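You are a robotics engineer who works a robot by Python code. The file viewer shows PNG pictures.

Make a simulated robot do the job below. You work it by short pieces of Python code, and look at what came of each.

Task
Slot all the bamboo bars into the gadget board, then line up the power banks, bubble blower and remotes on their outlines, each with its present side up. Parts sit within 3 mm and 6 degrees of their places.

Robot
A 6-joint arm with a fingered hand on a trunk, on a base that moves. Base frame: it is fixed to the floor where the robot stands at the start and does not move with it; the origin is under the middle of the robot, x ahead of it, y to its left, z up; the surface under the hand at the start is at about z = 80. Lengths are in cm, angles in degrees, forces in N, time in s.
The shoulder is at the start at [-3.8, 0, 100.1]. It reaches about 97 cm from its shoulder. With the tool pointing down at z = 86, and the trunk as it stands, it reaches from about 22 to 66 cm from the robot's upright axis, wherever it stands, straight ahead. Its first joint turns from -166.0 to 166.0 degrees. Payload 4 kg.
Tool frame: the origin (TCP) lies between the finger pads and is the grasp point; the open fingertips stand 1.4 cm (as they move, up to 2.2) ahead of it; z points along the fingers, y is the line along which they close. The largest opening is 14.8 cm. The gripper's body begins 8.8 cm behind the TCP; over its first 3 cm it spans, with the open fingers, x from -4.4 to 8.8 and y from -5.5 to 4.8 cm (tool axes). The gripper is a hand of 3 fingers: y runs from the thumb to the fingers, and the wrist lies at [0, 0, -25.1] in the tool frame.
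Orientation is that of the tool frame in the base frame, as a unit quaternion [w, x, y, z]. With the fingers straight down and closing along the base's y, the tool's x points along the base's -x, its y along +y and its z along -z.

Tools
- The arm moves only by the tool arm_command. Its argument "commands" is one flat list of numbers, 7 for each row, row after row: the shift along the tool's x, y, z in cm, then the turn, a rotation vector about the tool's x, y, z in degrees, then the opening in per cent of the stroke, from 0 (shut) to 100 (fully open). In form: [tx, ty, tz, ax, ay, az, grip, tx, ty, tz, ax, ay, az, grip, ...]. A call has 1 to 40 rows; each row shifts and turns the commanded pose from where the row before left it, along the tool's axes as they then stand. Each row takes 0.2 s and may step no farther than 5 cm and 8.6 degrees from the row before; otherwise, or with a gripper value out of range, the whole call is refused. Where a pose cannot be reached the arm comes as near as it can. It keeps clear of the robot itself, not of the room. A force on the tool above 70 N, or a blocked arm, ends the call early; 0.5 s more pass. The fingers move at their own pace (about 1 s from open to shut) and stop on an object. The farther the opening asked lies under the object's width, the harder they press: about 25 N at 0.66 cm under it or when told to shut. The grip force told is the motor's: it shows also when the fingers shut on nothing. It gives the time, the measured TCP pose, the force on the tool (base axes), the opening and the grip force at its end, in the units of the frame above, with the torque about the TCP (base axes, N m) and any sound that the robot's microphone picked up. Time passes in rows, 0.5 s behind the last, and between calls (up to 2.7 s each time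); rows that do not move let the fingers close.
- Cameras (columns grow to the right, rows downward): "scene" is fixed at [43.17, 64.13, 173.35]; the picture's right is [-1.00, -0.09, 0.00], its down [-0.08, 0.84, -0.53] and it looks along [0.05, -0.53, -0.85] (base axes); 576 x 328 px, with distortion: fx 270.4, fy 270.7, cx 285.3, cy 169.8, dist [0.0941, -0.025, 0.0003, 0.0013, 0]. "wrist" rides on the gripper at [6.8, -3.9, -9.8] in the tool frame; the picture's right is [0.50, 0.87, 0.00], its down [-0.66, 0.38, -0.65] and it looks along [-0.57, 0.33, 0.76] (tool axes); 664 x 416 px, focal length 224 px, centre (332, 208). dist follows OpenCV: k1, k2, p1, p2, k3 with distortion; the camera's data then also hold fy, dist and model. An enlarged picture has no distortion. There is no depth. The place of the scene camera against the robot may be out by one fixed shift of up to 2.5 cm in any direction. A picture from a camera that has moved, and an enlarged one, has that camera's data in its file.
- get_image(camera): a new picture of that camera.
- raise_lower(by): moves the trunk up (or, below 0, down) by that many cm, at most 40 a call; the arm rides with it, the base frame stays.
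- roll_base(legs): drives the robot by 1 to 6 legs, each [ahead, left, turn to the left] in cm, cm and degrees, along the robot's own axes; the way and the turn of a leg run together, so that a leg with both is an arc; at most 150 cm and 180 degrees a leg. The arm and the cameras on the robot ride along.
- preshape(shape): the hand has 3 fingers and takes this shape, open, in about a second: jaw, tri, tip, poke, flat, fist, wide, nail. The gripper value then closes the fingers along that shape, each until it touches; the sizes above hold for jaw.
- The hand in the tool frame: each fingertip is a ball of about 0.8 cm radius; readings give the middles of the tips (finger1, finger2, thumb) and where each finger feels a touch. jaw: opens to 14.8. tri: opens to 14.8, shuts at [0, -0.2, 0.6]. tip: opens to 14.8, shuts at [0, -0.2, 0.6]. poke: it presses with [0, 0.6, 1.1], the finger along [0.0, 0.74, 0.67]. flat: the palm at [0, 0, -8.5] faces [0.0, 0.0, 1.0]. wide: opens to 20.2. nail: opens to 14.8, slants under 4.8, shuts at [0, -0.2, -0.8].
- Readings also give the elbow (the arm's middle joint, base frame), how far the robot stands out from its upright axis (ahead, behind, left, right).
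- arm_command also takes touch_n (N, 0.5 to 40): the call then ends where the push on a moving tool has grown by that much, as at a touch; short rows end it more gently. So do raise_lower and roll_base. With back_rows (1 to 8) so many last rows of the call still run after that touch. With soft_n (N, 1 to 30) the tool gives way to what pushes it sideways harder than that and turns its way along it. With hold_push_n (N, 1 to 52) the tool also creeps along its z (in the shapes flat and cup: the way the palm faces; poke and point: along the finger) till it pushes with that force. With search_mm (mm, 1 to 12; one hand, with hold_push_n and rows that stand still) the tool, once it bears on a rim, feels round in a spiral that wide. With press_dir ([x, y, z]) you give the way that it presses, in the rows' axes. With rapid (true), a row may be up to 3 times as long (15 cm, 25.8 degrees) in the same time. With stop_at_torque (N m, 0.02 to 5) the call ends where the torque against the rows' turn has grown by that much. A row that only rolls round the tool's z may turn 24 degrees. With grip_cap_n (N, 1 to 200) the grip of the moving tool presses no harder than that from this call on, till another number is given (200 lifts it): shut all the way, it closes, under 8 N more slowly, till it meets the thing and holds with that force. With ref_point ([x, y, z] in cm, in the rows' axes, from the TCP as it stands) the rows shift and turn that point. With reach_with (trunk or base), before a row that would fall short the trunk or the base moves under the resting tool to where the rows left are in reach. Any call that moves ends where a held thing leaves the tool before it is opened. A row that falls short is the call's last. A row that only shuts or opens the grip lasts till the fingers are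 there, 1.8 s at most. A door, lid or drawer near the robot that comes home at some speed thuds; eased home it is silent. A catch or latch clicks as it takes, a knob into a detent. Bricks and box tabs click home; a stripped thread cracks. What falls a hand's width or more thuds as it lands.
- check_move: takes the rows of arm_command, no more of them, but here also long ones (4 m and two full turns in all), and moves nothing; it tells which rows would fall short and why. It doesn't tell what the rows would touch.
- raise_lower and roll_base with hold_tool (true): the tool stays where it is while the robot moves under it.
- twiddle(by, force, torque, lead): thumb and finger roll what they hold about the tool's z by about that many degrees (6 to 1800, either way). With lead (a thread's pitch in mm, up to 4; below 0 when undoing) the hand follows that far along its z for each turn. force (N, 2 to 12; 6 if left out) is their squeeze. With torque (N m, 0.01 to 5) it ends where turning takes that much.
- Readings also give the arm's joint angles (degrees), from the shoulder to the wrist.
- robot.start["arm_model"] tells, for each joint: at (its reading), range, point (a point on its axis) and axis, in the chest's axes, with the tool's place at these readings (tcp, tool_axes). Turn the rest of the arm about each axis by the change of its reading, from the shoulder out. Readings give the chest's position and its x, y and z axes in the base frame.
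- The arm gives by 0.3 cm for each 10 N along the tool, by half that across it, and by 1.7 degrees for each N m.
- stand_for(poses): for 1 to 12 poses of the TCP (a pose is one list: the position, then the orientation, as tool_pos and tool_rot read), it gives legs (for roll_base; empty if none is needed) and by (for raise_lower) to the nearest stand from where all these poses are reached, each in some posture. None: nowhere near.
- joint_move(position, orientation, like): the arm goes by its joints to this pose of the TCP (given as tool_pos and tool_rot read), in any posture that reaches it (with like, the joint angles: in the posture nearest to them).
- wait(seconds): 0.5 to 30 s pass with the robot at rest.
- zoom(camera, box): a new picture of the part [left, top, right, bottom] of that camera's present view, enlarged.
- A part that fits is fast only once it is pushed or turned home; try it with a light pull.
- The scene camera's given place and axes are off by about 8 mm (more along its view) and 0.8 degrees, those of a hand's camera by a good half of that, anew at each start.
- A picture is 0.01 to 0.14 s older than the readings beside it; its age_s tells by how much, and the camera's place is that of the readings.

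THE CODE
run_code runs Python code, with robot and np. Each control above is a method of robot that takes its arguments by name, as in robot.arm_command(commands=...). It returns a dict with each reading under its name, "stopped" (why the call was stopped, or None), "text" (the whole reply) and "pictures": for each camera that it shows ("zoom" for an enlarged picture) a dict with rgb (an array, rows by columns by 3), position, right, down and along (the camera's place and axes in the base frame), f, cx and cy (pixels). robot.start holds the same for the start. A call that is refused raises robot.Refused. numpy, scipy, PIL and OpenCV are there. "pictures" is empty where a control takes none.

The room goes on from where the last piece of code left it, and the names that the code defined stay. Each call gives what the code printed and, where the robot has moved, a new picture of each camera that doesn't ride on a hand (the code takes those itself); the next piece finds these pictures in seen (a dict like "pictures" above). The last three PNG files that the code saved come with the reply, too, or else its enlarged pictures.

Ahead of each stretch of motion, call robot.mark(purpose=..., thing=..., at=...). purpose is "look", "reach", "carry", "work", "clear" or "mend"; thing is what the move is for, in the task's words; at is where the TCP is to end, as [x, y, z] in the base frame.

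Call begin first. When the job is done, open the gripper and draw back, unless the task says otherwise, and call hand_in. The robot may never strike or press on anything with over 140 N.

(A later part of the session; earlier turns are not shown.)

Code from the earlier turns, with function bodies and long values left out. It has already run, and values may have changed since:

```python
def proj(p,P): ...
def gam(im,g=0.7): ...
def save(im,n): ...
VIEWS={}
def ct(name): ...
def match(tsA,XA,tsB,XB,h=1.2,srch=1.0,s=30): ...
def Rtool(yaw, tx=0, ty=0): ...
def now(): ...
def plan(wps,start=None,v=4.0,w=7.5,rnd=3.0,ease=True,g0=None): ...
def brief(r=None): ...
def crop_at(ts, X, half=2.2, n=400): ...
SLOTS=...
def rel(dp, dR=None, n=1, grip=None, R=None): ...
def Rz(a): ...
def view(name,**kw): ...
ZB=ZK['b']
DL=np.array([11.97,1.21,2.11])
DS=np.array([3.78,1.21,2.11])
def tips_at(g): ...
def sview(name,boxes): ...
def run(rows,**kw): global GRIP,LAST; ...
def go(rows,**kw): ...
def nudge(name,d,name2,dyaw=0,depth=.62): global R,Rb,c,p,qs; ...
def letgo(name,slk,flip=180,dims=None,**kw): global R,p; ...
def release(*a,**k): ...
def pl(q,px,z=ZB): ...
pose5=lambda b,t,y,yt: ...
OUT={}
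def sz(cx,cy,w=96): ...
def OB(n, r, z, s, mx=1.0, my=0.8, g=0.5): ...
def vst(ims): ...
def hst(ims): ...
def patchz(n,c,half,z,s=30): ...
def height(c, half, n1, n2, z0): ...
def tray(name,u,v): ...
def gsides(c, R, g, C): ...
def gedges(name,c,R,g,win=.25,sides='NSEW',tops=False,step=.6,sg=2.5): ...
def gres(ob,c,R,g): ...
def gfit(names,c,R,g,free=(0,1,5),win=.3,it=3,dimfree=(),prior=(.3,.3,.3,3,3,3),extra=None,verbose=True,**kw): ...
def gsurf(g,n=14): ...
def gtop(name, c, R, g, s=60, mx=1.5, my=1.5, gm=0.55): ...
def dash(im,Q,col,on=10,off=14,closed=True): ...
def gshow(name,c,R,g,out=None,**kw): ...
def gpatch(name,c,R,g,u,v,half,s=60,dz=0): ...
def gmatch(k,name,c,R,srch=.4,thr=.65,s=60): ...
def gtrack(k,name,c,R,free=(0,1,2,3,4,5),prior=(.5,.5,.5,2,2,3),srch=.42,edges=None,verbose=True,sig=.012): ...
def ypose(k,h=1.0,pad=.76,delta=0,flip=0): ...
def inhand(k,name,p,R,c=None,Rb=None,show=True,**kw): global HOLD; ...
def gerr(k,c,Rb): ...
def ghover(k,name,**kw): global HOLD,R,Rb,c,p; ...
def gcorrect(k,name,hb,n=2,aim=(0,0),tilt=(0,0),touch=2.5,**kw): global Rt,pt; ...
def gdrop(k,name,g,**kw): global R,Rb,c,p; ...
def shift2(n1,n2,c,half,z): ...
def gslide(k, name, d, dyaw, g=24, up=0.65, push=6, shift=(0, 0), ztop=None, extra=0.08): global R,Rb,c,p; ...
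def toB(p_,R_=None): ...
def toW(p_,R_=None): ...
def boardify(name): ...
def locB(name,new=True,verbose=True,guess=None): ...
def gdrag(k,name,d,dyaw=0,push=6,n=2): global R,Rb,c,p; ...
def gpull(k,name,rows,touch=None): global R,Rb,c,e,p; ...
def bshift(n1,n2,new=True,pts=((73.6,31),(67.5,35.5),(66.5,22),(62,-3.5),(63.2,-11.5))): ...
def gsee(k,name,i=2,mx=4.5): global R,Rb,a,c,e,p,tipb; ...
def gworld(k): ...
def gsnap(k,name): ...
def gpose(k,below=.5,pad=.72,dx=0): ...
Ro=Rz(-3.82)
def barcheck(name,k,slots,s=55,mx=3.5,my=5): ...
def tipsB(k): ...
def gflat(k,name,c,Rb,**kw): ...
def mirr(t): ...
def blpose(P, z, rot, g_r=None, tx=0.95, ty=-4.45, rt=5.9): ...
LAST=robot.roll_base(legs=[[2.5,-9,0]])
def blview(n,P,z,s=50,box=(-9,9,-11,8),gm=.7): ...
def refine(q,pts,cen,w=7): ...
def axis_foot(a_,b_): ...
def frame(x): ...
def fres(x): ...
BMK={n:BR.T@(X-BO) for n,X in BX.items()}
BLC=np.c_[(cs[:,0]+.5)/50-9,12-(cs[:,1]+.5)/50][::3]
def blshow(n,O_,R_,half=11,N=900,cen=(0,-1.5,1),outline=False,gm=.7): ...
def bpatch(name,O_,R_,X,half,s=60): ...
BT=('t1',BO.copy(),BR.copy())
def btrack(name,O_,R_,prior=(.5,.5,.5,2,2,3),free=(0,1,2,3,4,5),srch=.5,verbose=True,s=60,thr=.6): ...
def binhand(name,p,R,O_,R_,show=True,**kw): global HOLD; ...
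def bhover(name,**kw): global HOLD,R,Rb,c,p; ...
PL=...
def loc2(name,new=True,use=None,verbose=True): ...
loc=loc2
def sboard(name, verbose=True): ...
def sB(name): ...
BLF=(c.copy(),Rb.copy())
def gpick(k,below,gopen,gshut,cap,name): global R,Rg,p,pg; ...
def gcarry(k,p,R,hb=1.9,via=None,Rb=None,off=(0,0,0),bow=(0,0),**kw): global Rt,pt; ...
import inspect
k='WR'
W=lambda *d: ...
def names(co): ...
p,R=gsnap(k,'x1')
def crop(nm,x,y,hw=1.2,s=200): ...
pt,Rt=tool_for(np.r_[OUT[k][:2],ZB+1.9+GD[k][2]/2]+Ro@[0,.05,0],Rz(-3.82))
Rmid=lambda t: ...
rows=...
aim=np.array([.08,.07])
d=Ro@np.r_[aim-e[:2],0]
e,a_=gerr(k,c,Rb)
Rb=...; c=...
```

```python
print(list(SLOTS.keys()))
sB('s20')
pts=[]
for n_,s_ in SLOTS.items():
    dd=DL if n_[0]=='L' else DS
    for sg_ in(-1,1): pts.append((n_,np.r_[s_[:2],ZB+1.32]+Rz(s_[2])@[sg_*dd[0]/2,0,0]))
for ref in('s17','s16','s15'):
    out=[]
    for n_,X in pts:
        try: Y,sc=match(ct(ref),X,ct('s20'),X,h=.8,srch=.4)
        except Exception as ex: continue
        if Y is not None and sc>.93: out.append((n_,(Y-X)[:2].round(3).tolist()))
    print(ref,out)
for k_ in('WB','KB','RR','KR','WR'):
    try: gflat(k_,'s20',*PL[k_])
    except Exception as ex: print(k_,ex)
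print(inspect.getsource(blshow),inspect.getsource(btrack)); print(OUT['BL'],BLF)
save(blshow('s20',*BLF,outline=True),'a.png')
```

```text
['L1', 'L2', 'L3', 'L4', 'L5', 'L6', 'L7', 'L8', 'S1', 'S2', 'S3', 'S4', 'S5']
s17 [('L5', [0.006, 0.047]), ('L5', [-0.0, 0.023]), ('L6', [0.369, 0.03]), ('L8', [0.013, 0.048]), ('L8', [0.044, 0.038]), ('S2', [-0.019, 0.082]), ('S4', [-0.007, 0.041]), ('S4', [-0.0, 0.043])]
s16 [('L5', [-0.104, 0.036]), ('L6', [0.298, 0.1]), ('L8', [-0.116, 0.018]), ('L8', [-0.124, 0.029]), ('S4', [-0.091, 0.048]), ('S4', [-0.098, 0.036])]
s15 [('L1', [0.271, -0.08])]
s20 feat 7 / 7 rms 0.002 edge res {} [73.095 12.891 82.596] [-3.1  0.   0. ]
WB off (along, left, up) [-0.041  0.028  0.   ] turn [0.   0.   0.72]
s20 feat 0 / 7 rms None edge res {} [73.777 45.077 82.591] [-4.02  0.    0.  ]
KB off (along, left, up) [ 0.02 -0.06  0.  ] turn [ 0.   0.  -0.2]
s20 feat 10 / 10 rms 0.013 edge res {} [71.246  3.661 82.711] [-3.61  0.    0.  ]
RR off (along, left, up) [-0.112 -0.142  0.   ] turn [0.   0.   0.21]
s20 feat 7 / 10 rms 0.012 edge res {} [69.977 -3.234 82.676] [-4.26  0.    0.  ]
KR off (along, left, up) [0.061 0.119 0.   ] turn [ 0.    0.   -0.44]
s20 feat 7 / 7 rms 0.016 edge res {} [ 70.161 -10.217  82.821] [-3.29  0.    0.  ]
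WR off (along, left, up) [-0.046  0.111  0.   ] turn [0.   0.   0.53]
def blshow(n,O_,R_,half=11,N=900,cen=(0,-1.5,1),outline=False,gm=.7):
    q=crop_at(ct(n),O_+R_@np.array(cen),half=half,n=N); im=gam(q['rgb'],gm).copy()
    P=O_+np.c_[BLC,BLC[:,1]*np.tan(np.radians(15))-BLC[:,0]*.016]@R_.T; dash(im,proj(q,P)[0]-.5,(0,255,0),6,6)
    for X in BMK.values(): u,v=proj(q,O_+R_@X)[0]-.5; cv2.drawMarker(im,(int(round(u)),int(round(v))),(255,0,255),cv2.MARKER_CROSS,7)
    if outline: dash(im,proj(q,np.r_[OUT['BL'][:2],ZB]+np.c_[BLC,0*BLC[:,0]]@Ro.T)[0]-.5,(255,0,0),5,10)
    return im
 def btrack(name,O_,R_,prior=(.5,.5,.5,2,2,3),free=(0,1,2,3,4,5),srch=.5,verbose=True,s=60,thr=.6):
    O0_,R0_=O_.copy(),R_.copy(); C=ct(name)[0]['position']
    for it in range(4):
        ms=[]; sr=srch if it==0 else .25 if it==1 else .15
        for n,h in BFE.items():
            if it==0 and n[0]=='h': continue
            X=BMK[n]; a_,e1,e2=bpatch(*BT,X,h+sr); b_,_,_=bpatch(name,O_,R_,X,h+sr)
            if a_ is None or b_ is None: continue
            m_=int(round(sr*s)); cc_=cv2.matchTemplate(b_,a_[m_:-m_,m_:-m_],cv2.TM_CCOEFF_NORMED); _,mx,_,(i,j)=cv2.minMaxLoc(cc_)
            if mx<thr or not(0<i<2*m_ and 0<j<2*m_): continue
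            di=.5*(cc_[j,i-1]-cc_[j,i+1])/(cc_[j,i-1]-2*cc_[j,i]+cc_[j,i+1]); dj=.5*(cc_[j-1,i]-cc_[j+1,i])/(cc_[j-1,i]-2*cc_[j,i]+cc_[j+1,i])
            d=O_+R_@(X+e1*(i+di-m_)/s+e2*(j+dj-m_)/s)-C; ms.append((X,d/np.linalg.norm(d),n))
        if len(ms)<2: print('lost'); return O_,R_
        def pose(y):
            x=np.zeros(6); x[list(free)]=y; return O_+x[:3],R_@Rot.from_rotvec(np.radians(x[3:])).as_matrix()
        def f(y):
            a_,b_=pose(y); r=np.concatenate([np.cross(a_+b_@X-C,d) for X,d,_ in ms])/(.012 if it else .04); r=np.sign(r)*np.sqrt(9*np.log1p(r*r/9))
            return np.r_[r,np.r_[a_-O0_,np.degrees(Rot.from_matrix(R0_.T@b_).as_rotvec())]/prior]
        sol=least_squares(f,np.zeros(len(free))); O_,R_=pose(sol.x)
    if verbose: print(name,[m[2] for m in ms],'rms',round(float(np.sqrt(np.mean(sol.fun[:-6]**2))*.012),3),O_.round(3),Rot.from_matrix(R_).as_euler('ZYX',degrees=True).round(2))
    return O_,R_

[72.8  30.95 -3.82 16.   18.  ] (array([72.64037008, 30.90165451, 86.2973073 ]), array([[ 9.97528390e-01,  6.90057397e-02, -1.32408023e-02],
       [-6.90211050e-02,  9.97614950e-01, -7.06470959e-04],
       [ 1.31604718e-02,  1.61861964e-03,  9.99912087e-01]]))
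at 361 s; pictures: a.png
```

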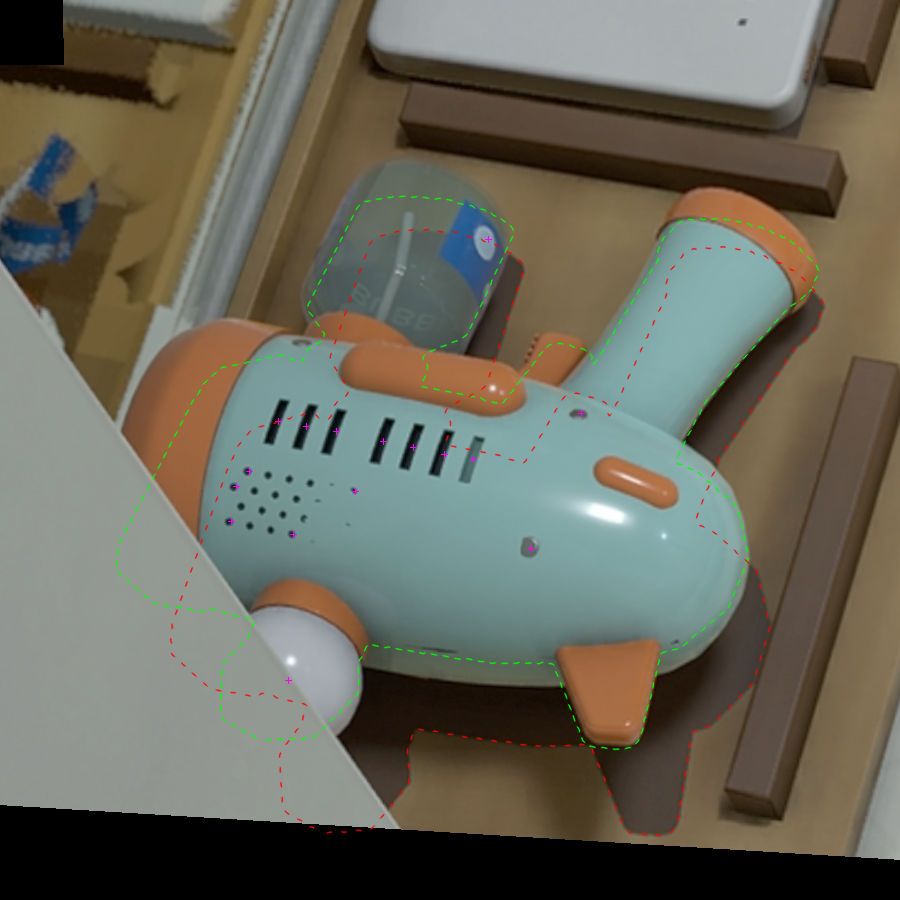

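```python
print(BT[0],{n_:np.round(v,2).tolist() for n_,v in BMK.items()})
for nm in('s17','s20'):
    O_,R_=btrack(nm,*BLF,free=(0,1,5),prior=(1,1,1,1,1,5)); print(Ro.T@(O_-np.r_[OUT['BL'][:2],O_[2]]))
print(Ro.T@(BLF[0]-np.r_[OUT['BL'][:2],BLF[0][2]]))
print(BLC.min(0),BLC.max(0),BLC[BLC[:,0].argmin()],BLC[BLC[:,0].argmax()])
for n_,s_ in SLOTS.items():
    q=Ro.T@(np.r_[s_[:2],0]-np.r_[OUT['BL'][:2],0])
    if abs(q[1])<14: print(n_,q[:2].round(2),round(s_[2],1))
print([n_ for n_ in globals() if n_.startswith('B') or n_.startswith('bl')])
save(blshow('s20',*BLF,half=4,cen=(-7,1,-1),outline=True),'a.png')
save(blshow('t7',*BLF,half=12,outline=True),'b.png')
```

```text
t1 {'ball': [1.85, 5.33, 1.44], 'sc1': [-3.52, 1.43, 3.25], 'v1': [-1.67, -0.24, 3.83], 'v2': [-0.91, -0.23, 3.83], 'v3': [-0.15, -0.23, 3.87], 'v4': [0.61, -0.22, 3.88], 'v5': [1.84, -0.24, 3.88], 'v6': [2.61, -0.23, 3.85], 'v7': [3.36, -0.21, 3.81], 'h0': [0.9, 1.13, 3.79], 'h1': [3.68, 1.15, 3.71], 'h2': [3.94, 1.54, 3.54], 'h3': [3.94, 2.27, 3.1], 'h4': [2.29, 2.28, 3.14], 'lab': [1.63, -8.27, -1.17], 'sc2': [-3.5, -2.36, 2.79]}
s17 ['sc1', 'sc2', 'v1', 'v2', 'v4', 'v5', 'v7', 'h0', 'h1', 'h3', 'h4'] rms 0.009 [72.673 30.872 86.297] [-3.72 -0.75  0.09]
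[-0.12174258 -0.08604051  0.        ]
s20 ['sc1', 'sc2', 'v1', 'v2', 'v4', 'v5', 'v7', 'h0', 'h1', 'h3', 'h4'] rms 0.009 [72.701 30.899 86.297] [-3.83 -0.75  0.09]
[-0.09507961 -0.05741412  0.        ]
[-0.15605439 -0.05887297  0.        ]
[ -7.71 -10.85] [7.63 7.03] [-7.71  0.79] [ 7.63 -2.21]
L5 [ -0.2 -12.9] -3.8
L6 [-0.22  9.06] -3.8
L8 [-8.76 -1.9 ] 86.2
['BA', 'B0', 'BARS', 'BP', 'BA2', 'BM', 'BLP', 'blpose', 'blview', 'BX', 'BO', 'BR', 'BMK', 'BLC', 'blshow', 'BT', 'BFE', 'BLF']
at 361 s; pictures: a.png, b.png
```

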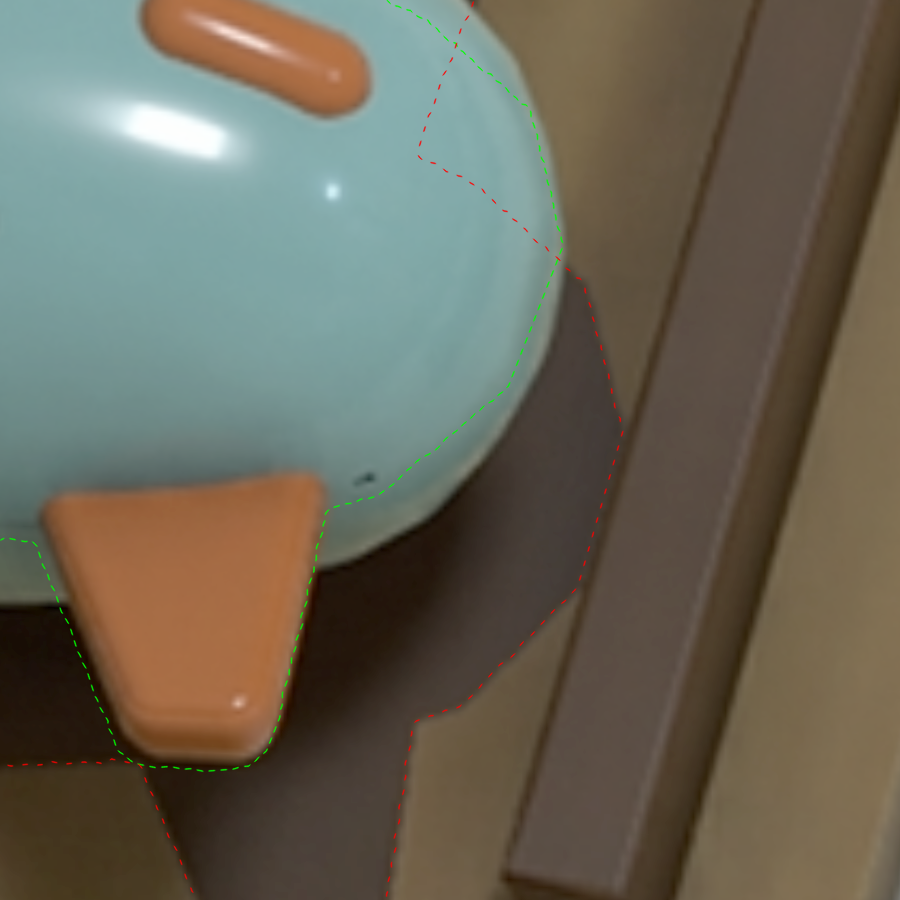

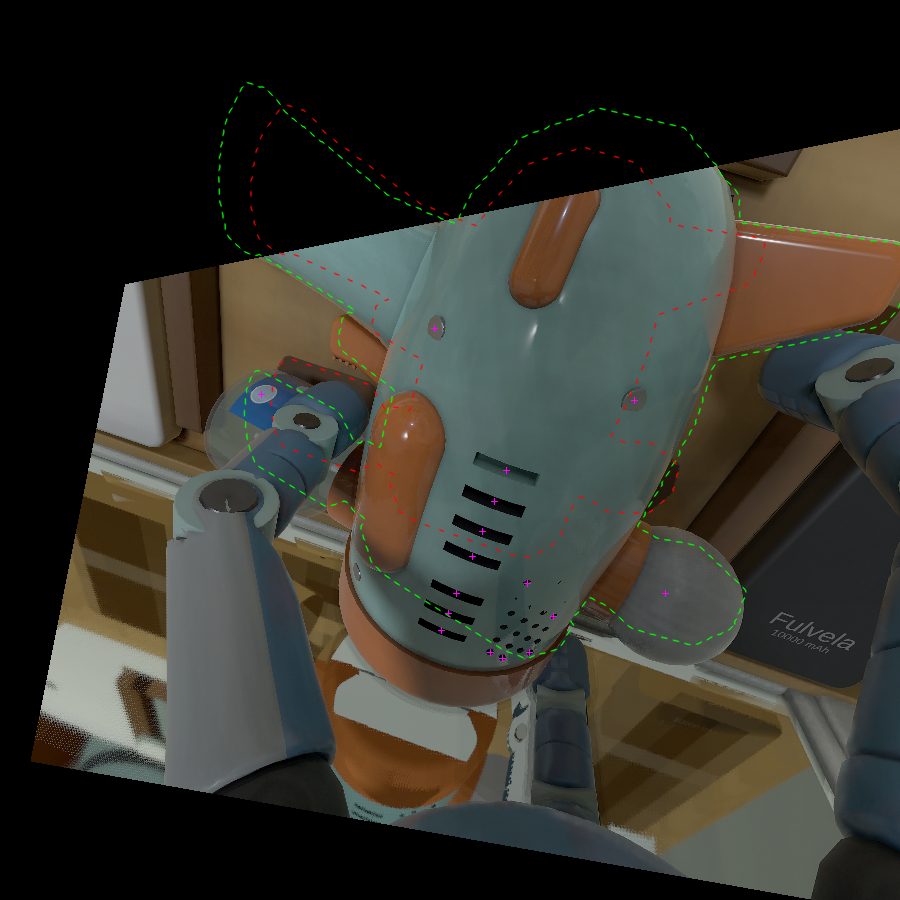

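```python
pw,Rw=now(); pe=np.array([55,10,99.])
robot.mark(purpose='clear',thing='white remote',at=list(pe))
rows,D=plan([(pw+[0,0,.6],Rw,38,.8),(pw+[-.3,0,3.5],Rw,40,2),(pe,Rtool(180),74,3.5)],start=(pw,Rw),rnd=1.6)
print(D[:5,[0,1,2,7]].round(2)); go(rows); brief()
view('y1'); save(VIEWS['y1']['full']['rgb'],'a.png')
z=robot.zoom(camera='scene',box=sz(228,180,230)); save(z['pictures']['zoom']['rgb'],'b.png')
```

```text
[[70.12 -8.88 84.78 38.  ]
 [70.11 -8.88 85.27 38.04]
 [69.97 -8.88 86.88 39.04]
 [69.31 -8.23 88.61 41.15]
 [67.46 -5.87 89.99 45.42]]
t 363.9 stop None p [54.88  9.96 98.72] F [-0.9, 0.5, 0.3] M [-0.02, 0.02, 0.03] gap 14.78 ff 0.1 tips [[7.12, 4.05, 0.5], [-7.16, 4.26, 0.49], [0.0, -8.38, 0.53]] {}
at 364 s; pictures: scene, a.png, b.png
```

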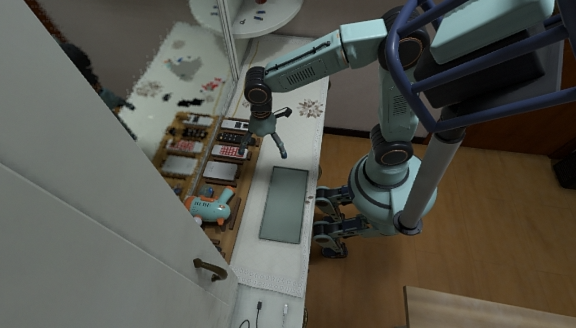

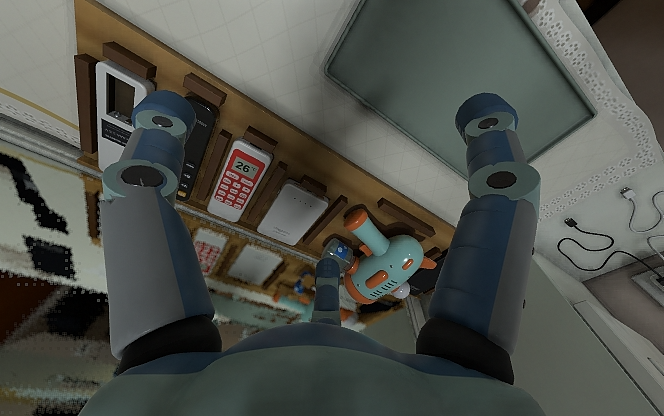

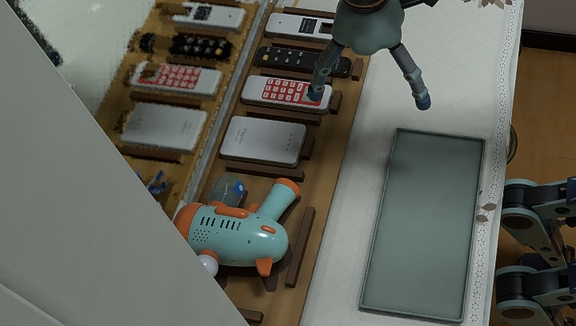

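```python
sview('s21',[sz(212,205),sz(228,175),sz(232,135),sz(228,235)]); sB('s21')
out=[]
for n_,X in pts:
    try: Y,sc=match(ct('s17'),X,ct('s21'),X,h=.8,srch=.4)
    except Exception as ex: continue
    if Y is not None and sc>.93: out.append((n_,(Y-X)[:2].round(3).tolist()))
print(out)
for k_ in('WB','RR','KR','WR'): gflat(k_,'s21',*PL[k_])
O_,R_=btrack('s21',*BLF,free=(0,1,5),prior=(1,1,1,1,1,5)); print(Ro.T@(O_-np.r_[OUT['BL'][:2],O_[2]]))
p,R=loc('y1',new=False)
for k_ in('WB','RR','KR','WR','KB'): gflat(k_,'y1',*PL[k_])
def allbars(name,cen,half,N=1000):
    q=crop_at(ct(name),np.array(cen,float),half=half,n=N); im=gam(q['rgb'],.6).copy()
    for n_,s_ in SLOTS.items():
        dd=DL if n_[0]=='L' else DS
        Q=np.r_[s_[:2],ZB+1.32]+np.array([[a*dd[0]/2,b*dd[1]/2,0] for a,b in((1,1),(-1,1),(-1,-1),(1,-1))])@Rz(s_[2]).T
        dash(im,proj(q,Q)[0]-.5,(0,255,255),5,10)
    return im
save(allbars('y1',[70,3,ZB+1],16),'a.png'); save(allbars('y1',[70,38,ZB+1],12),'b.png'); save(allbars('s21',[70,5,ZB+1],18),'c.png')
```

```text
[('L1', [-0.066, -0.008]), ('L5', [-0.011, 0.052]), ('L5', [-0.008, 0.029]), ('L8', [0.003, 0.053]), ('L8', [0.032, 0.074]), ('S2', [-0.051, 0.081])]
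s21 feat 7 / 7 rms 0.003 edge res {} [73.084 12.896 82.596] [-3.09  0.    0.  ]
WB off (along, left, up) [-0.052  0.032  0.   ] turn [0.   0.   0.73]
s21 feat 6 / 10 rms 0.014 edge res {} [71.244  3.669 82.711] [-3.67  0.    0.  ]
RR off (along, left, up) [-0.114 -0.134  0.   ] turn [0.   0.   0.15]
s21 feat 6 / 10 rms 0.012 edge res {} [69.956 -3.235 82.676] [-4.18  0.    0.  ]
KR off (along, left, up) [0.04  0.116 0.   ] turn [ 0.    0.   -0.36]
s21 feat 7 / 7 rms 0.013 edge res {} [ 70.141 -10.217  82.821] [-3.33  0.    0.  ]
WR off (along, left, up) [-0.066  0.109  0.   ] turn [0.   0.   0.49]
s21 ['sc1', 'sc2', 'v1', 'v2', 'v4', 'v5', 'v7', 'h0', 'h1', 'h3', 'h4'] rms 0.01 [72.697 30.91  86.297] [-3.83 -0.75  0.09]
[-0.10029973 -0.04655725  0.        ]
y1 {'KR': 5, 'KB': 2, 'WR': 3, 'RR': 10, 'WB': 7} corr [ 0.073  0.16   0.094 -0.193 -0.006  0.001] res {'KR': [-0.012, -0.005], 'KB': [-0.029, 0.007], 'WR': [-0.015, 0.014], 'RR': [-0.001, -0.003], 'WB': [0.024, -0.001]}
y1 feat 7 / 7 rms 0.002 edge res {} [73.096 12.852 82.596] [-3.02  0.    0.  ]
WB off (along, left, up) [-0.037 -0.011  0.   ] turn [0.  0.  0.8]
y1 feat 10 / 10 rms 0.007 edge res {} [71.254  3.621 82.711] [-3.74  0.    0.  ]
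RR off (along, left, up) [-0.101 -0.181  0.   ] turn [0.   0.   0.08]
y1 feat 5 / 10 rms 0.006 edge res {} [70.034 -3.254 82.676] [-4.19  0.    0.  ]
KR off (along, left, up) [0.119 0.103 0.   ] turn [ 0.    0.   -0.37]
y1 feat 4 / 7 rms 0.004 edge res {} [ 70.234 -10.293  82.821] [-3.21  0.    0.  ]
WR off (along, left, up) [0.032 0.039 0.   ] turn [0.   0.   0.61]
y1 feat 3 / 7 rms 0.001 edge res {} [73.748 45.092 82.591] [-4.09  0.    0.  ]
KB off (along, left, up) [-0.01  -0.047  0.   ] turn [ 0.    0.   -0.27]
at 364 s; pictures: a.png, b.png, c.png
```

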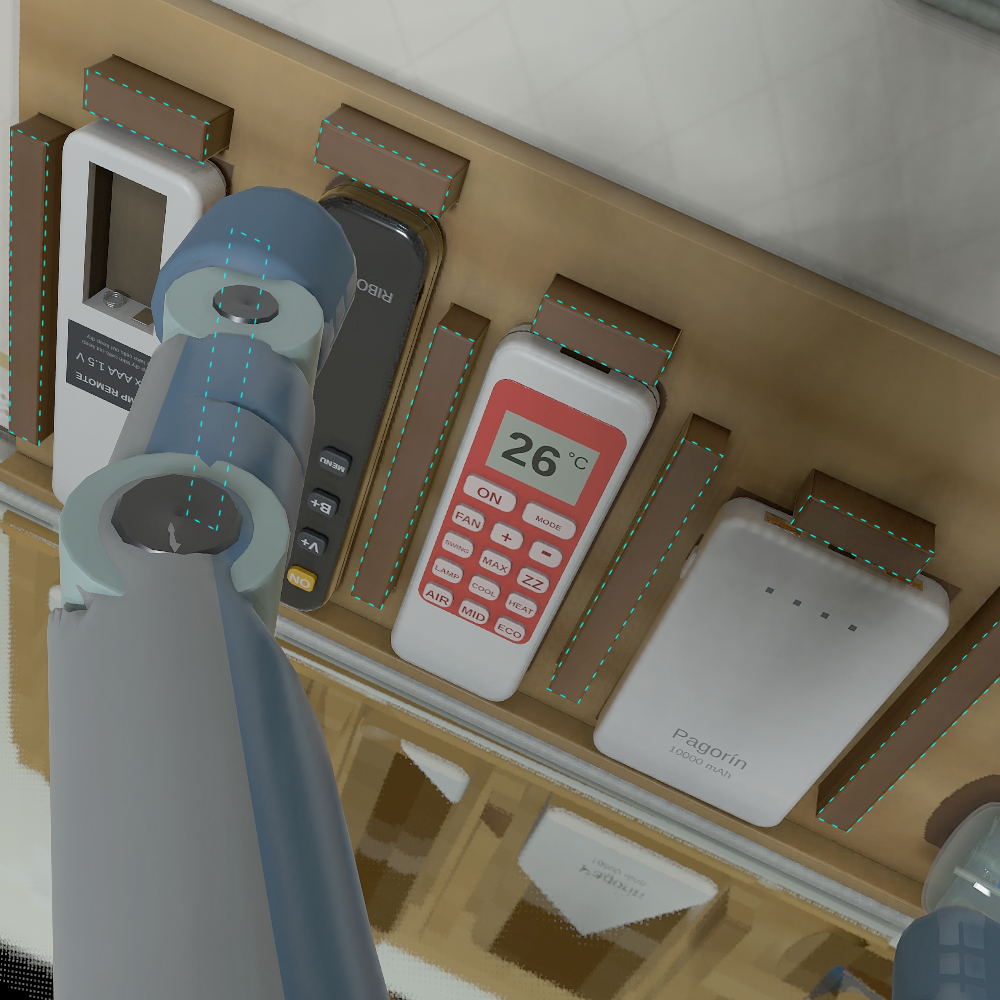

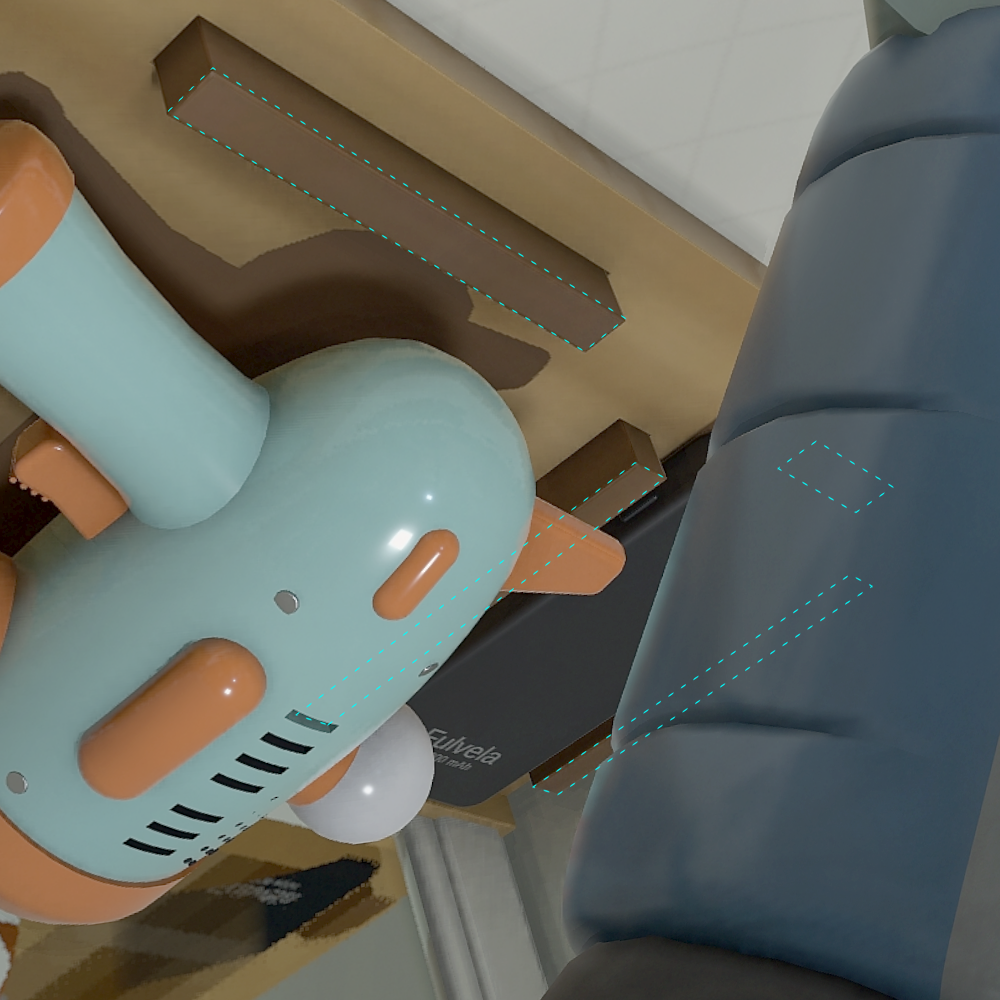

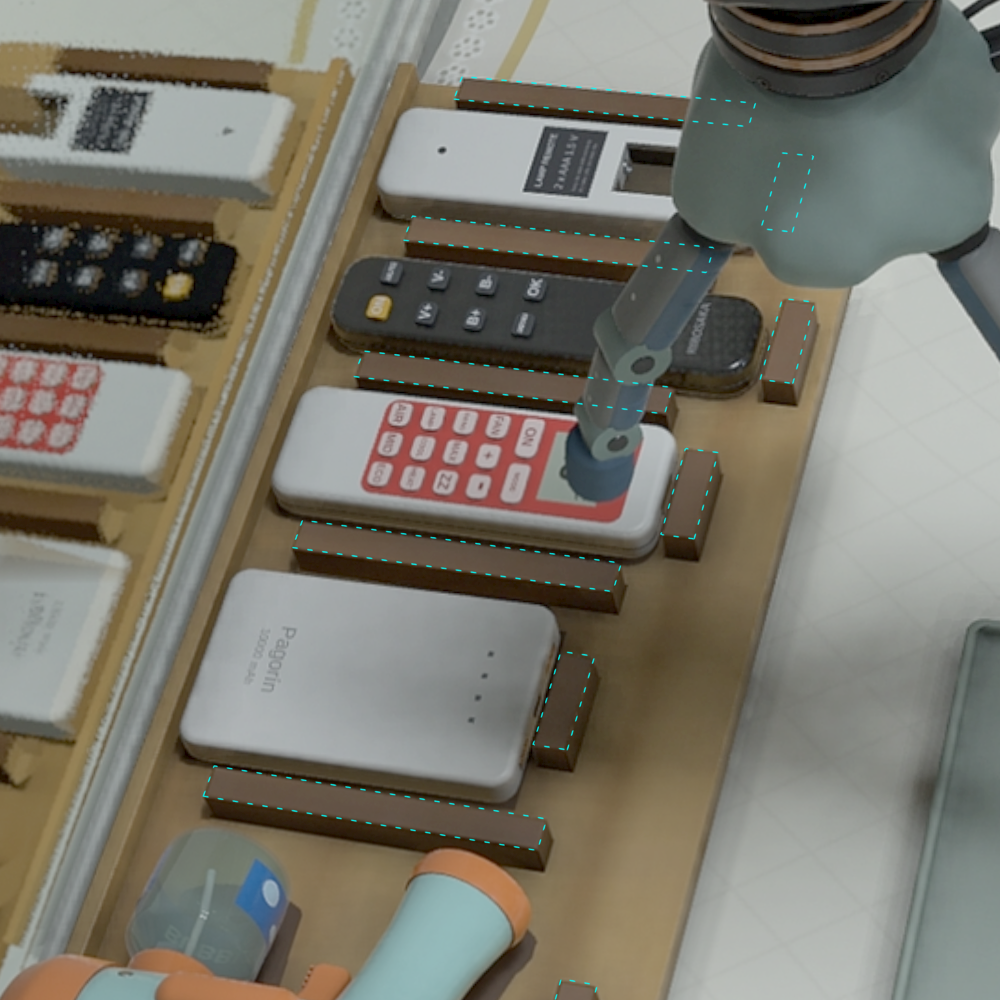

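```python
name='x1'; q=crop_at(ct(name),toW(np.r_[SLOTS['S5'][:2],ZB+1])+[2,0,0],half=8,n=800); im=gam(q['rgb'],.5).copy()
for n_ in('S5','L6','L7'):
    s_=SLOTS[n_]; dd=DL if n_[0]=='L' else DS
    Q=np.r_[s_[:2],ZB+1.32]+np.array([[a*dd[0]/2,b*dd[1]/2,0] for a,b in((1,1),(-1,1),(-1,-1),(1,-1))])@Rz(s_[2]).T
    dash(im,proj(q,np.array([toW(x) for x in Q]))[0]-.5,(0,255,255),5,10)
save(im,'a.png')
```

```text
at 364 s; pictures: a.png
```

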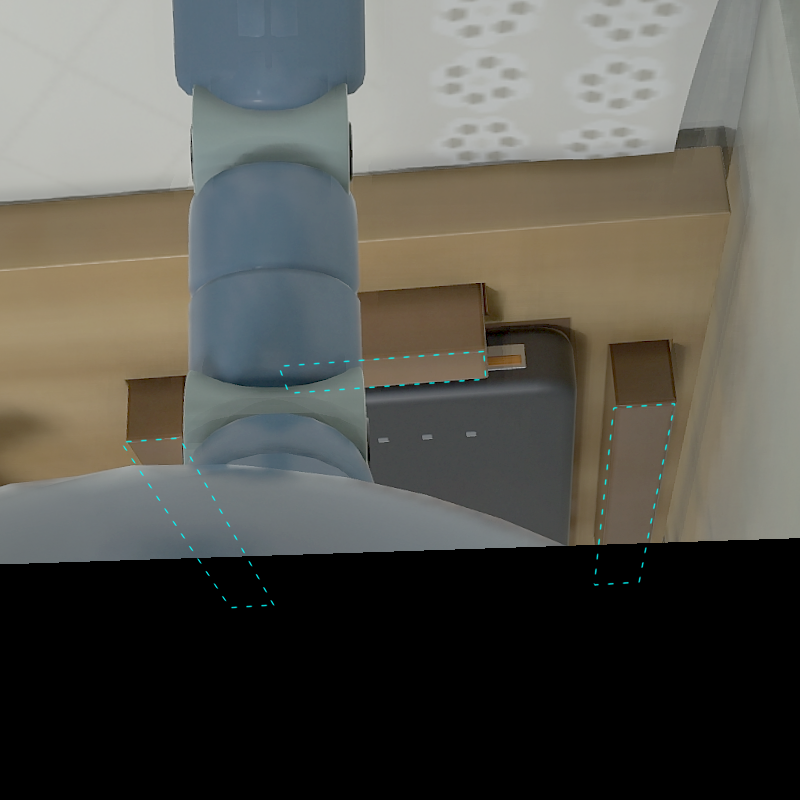

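Request:
hand_in()

```text
Handed in.
```

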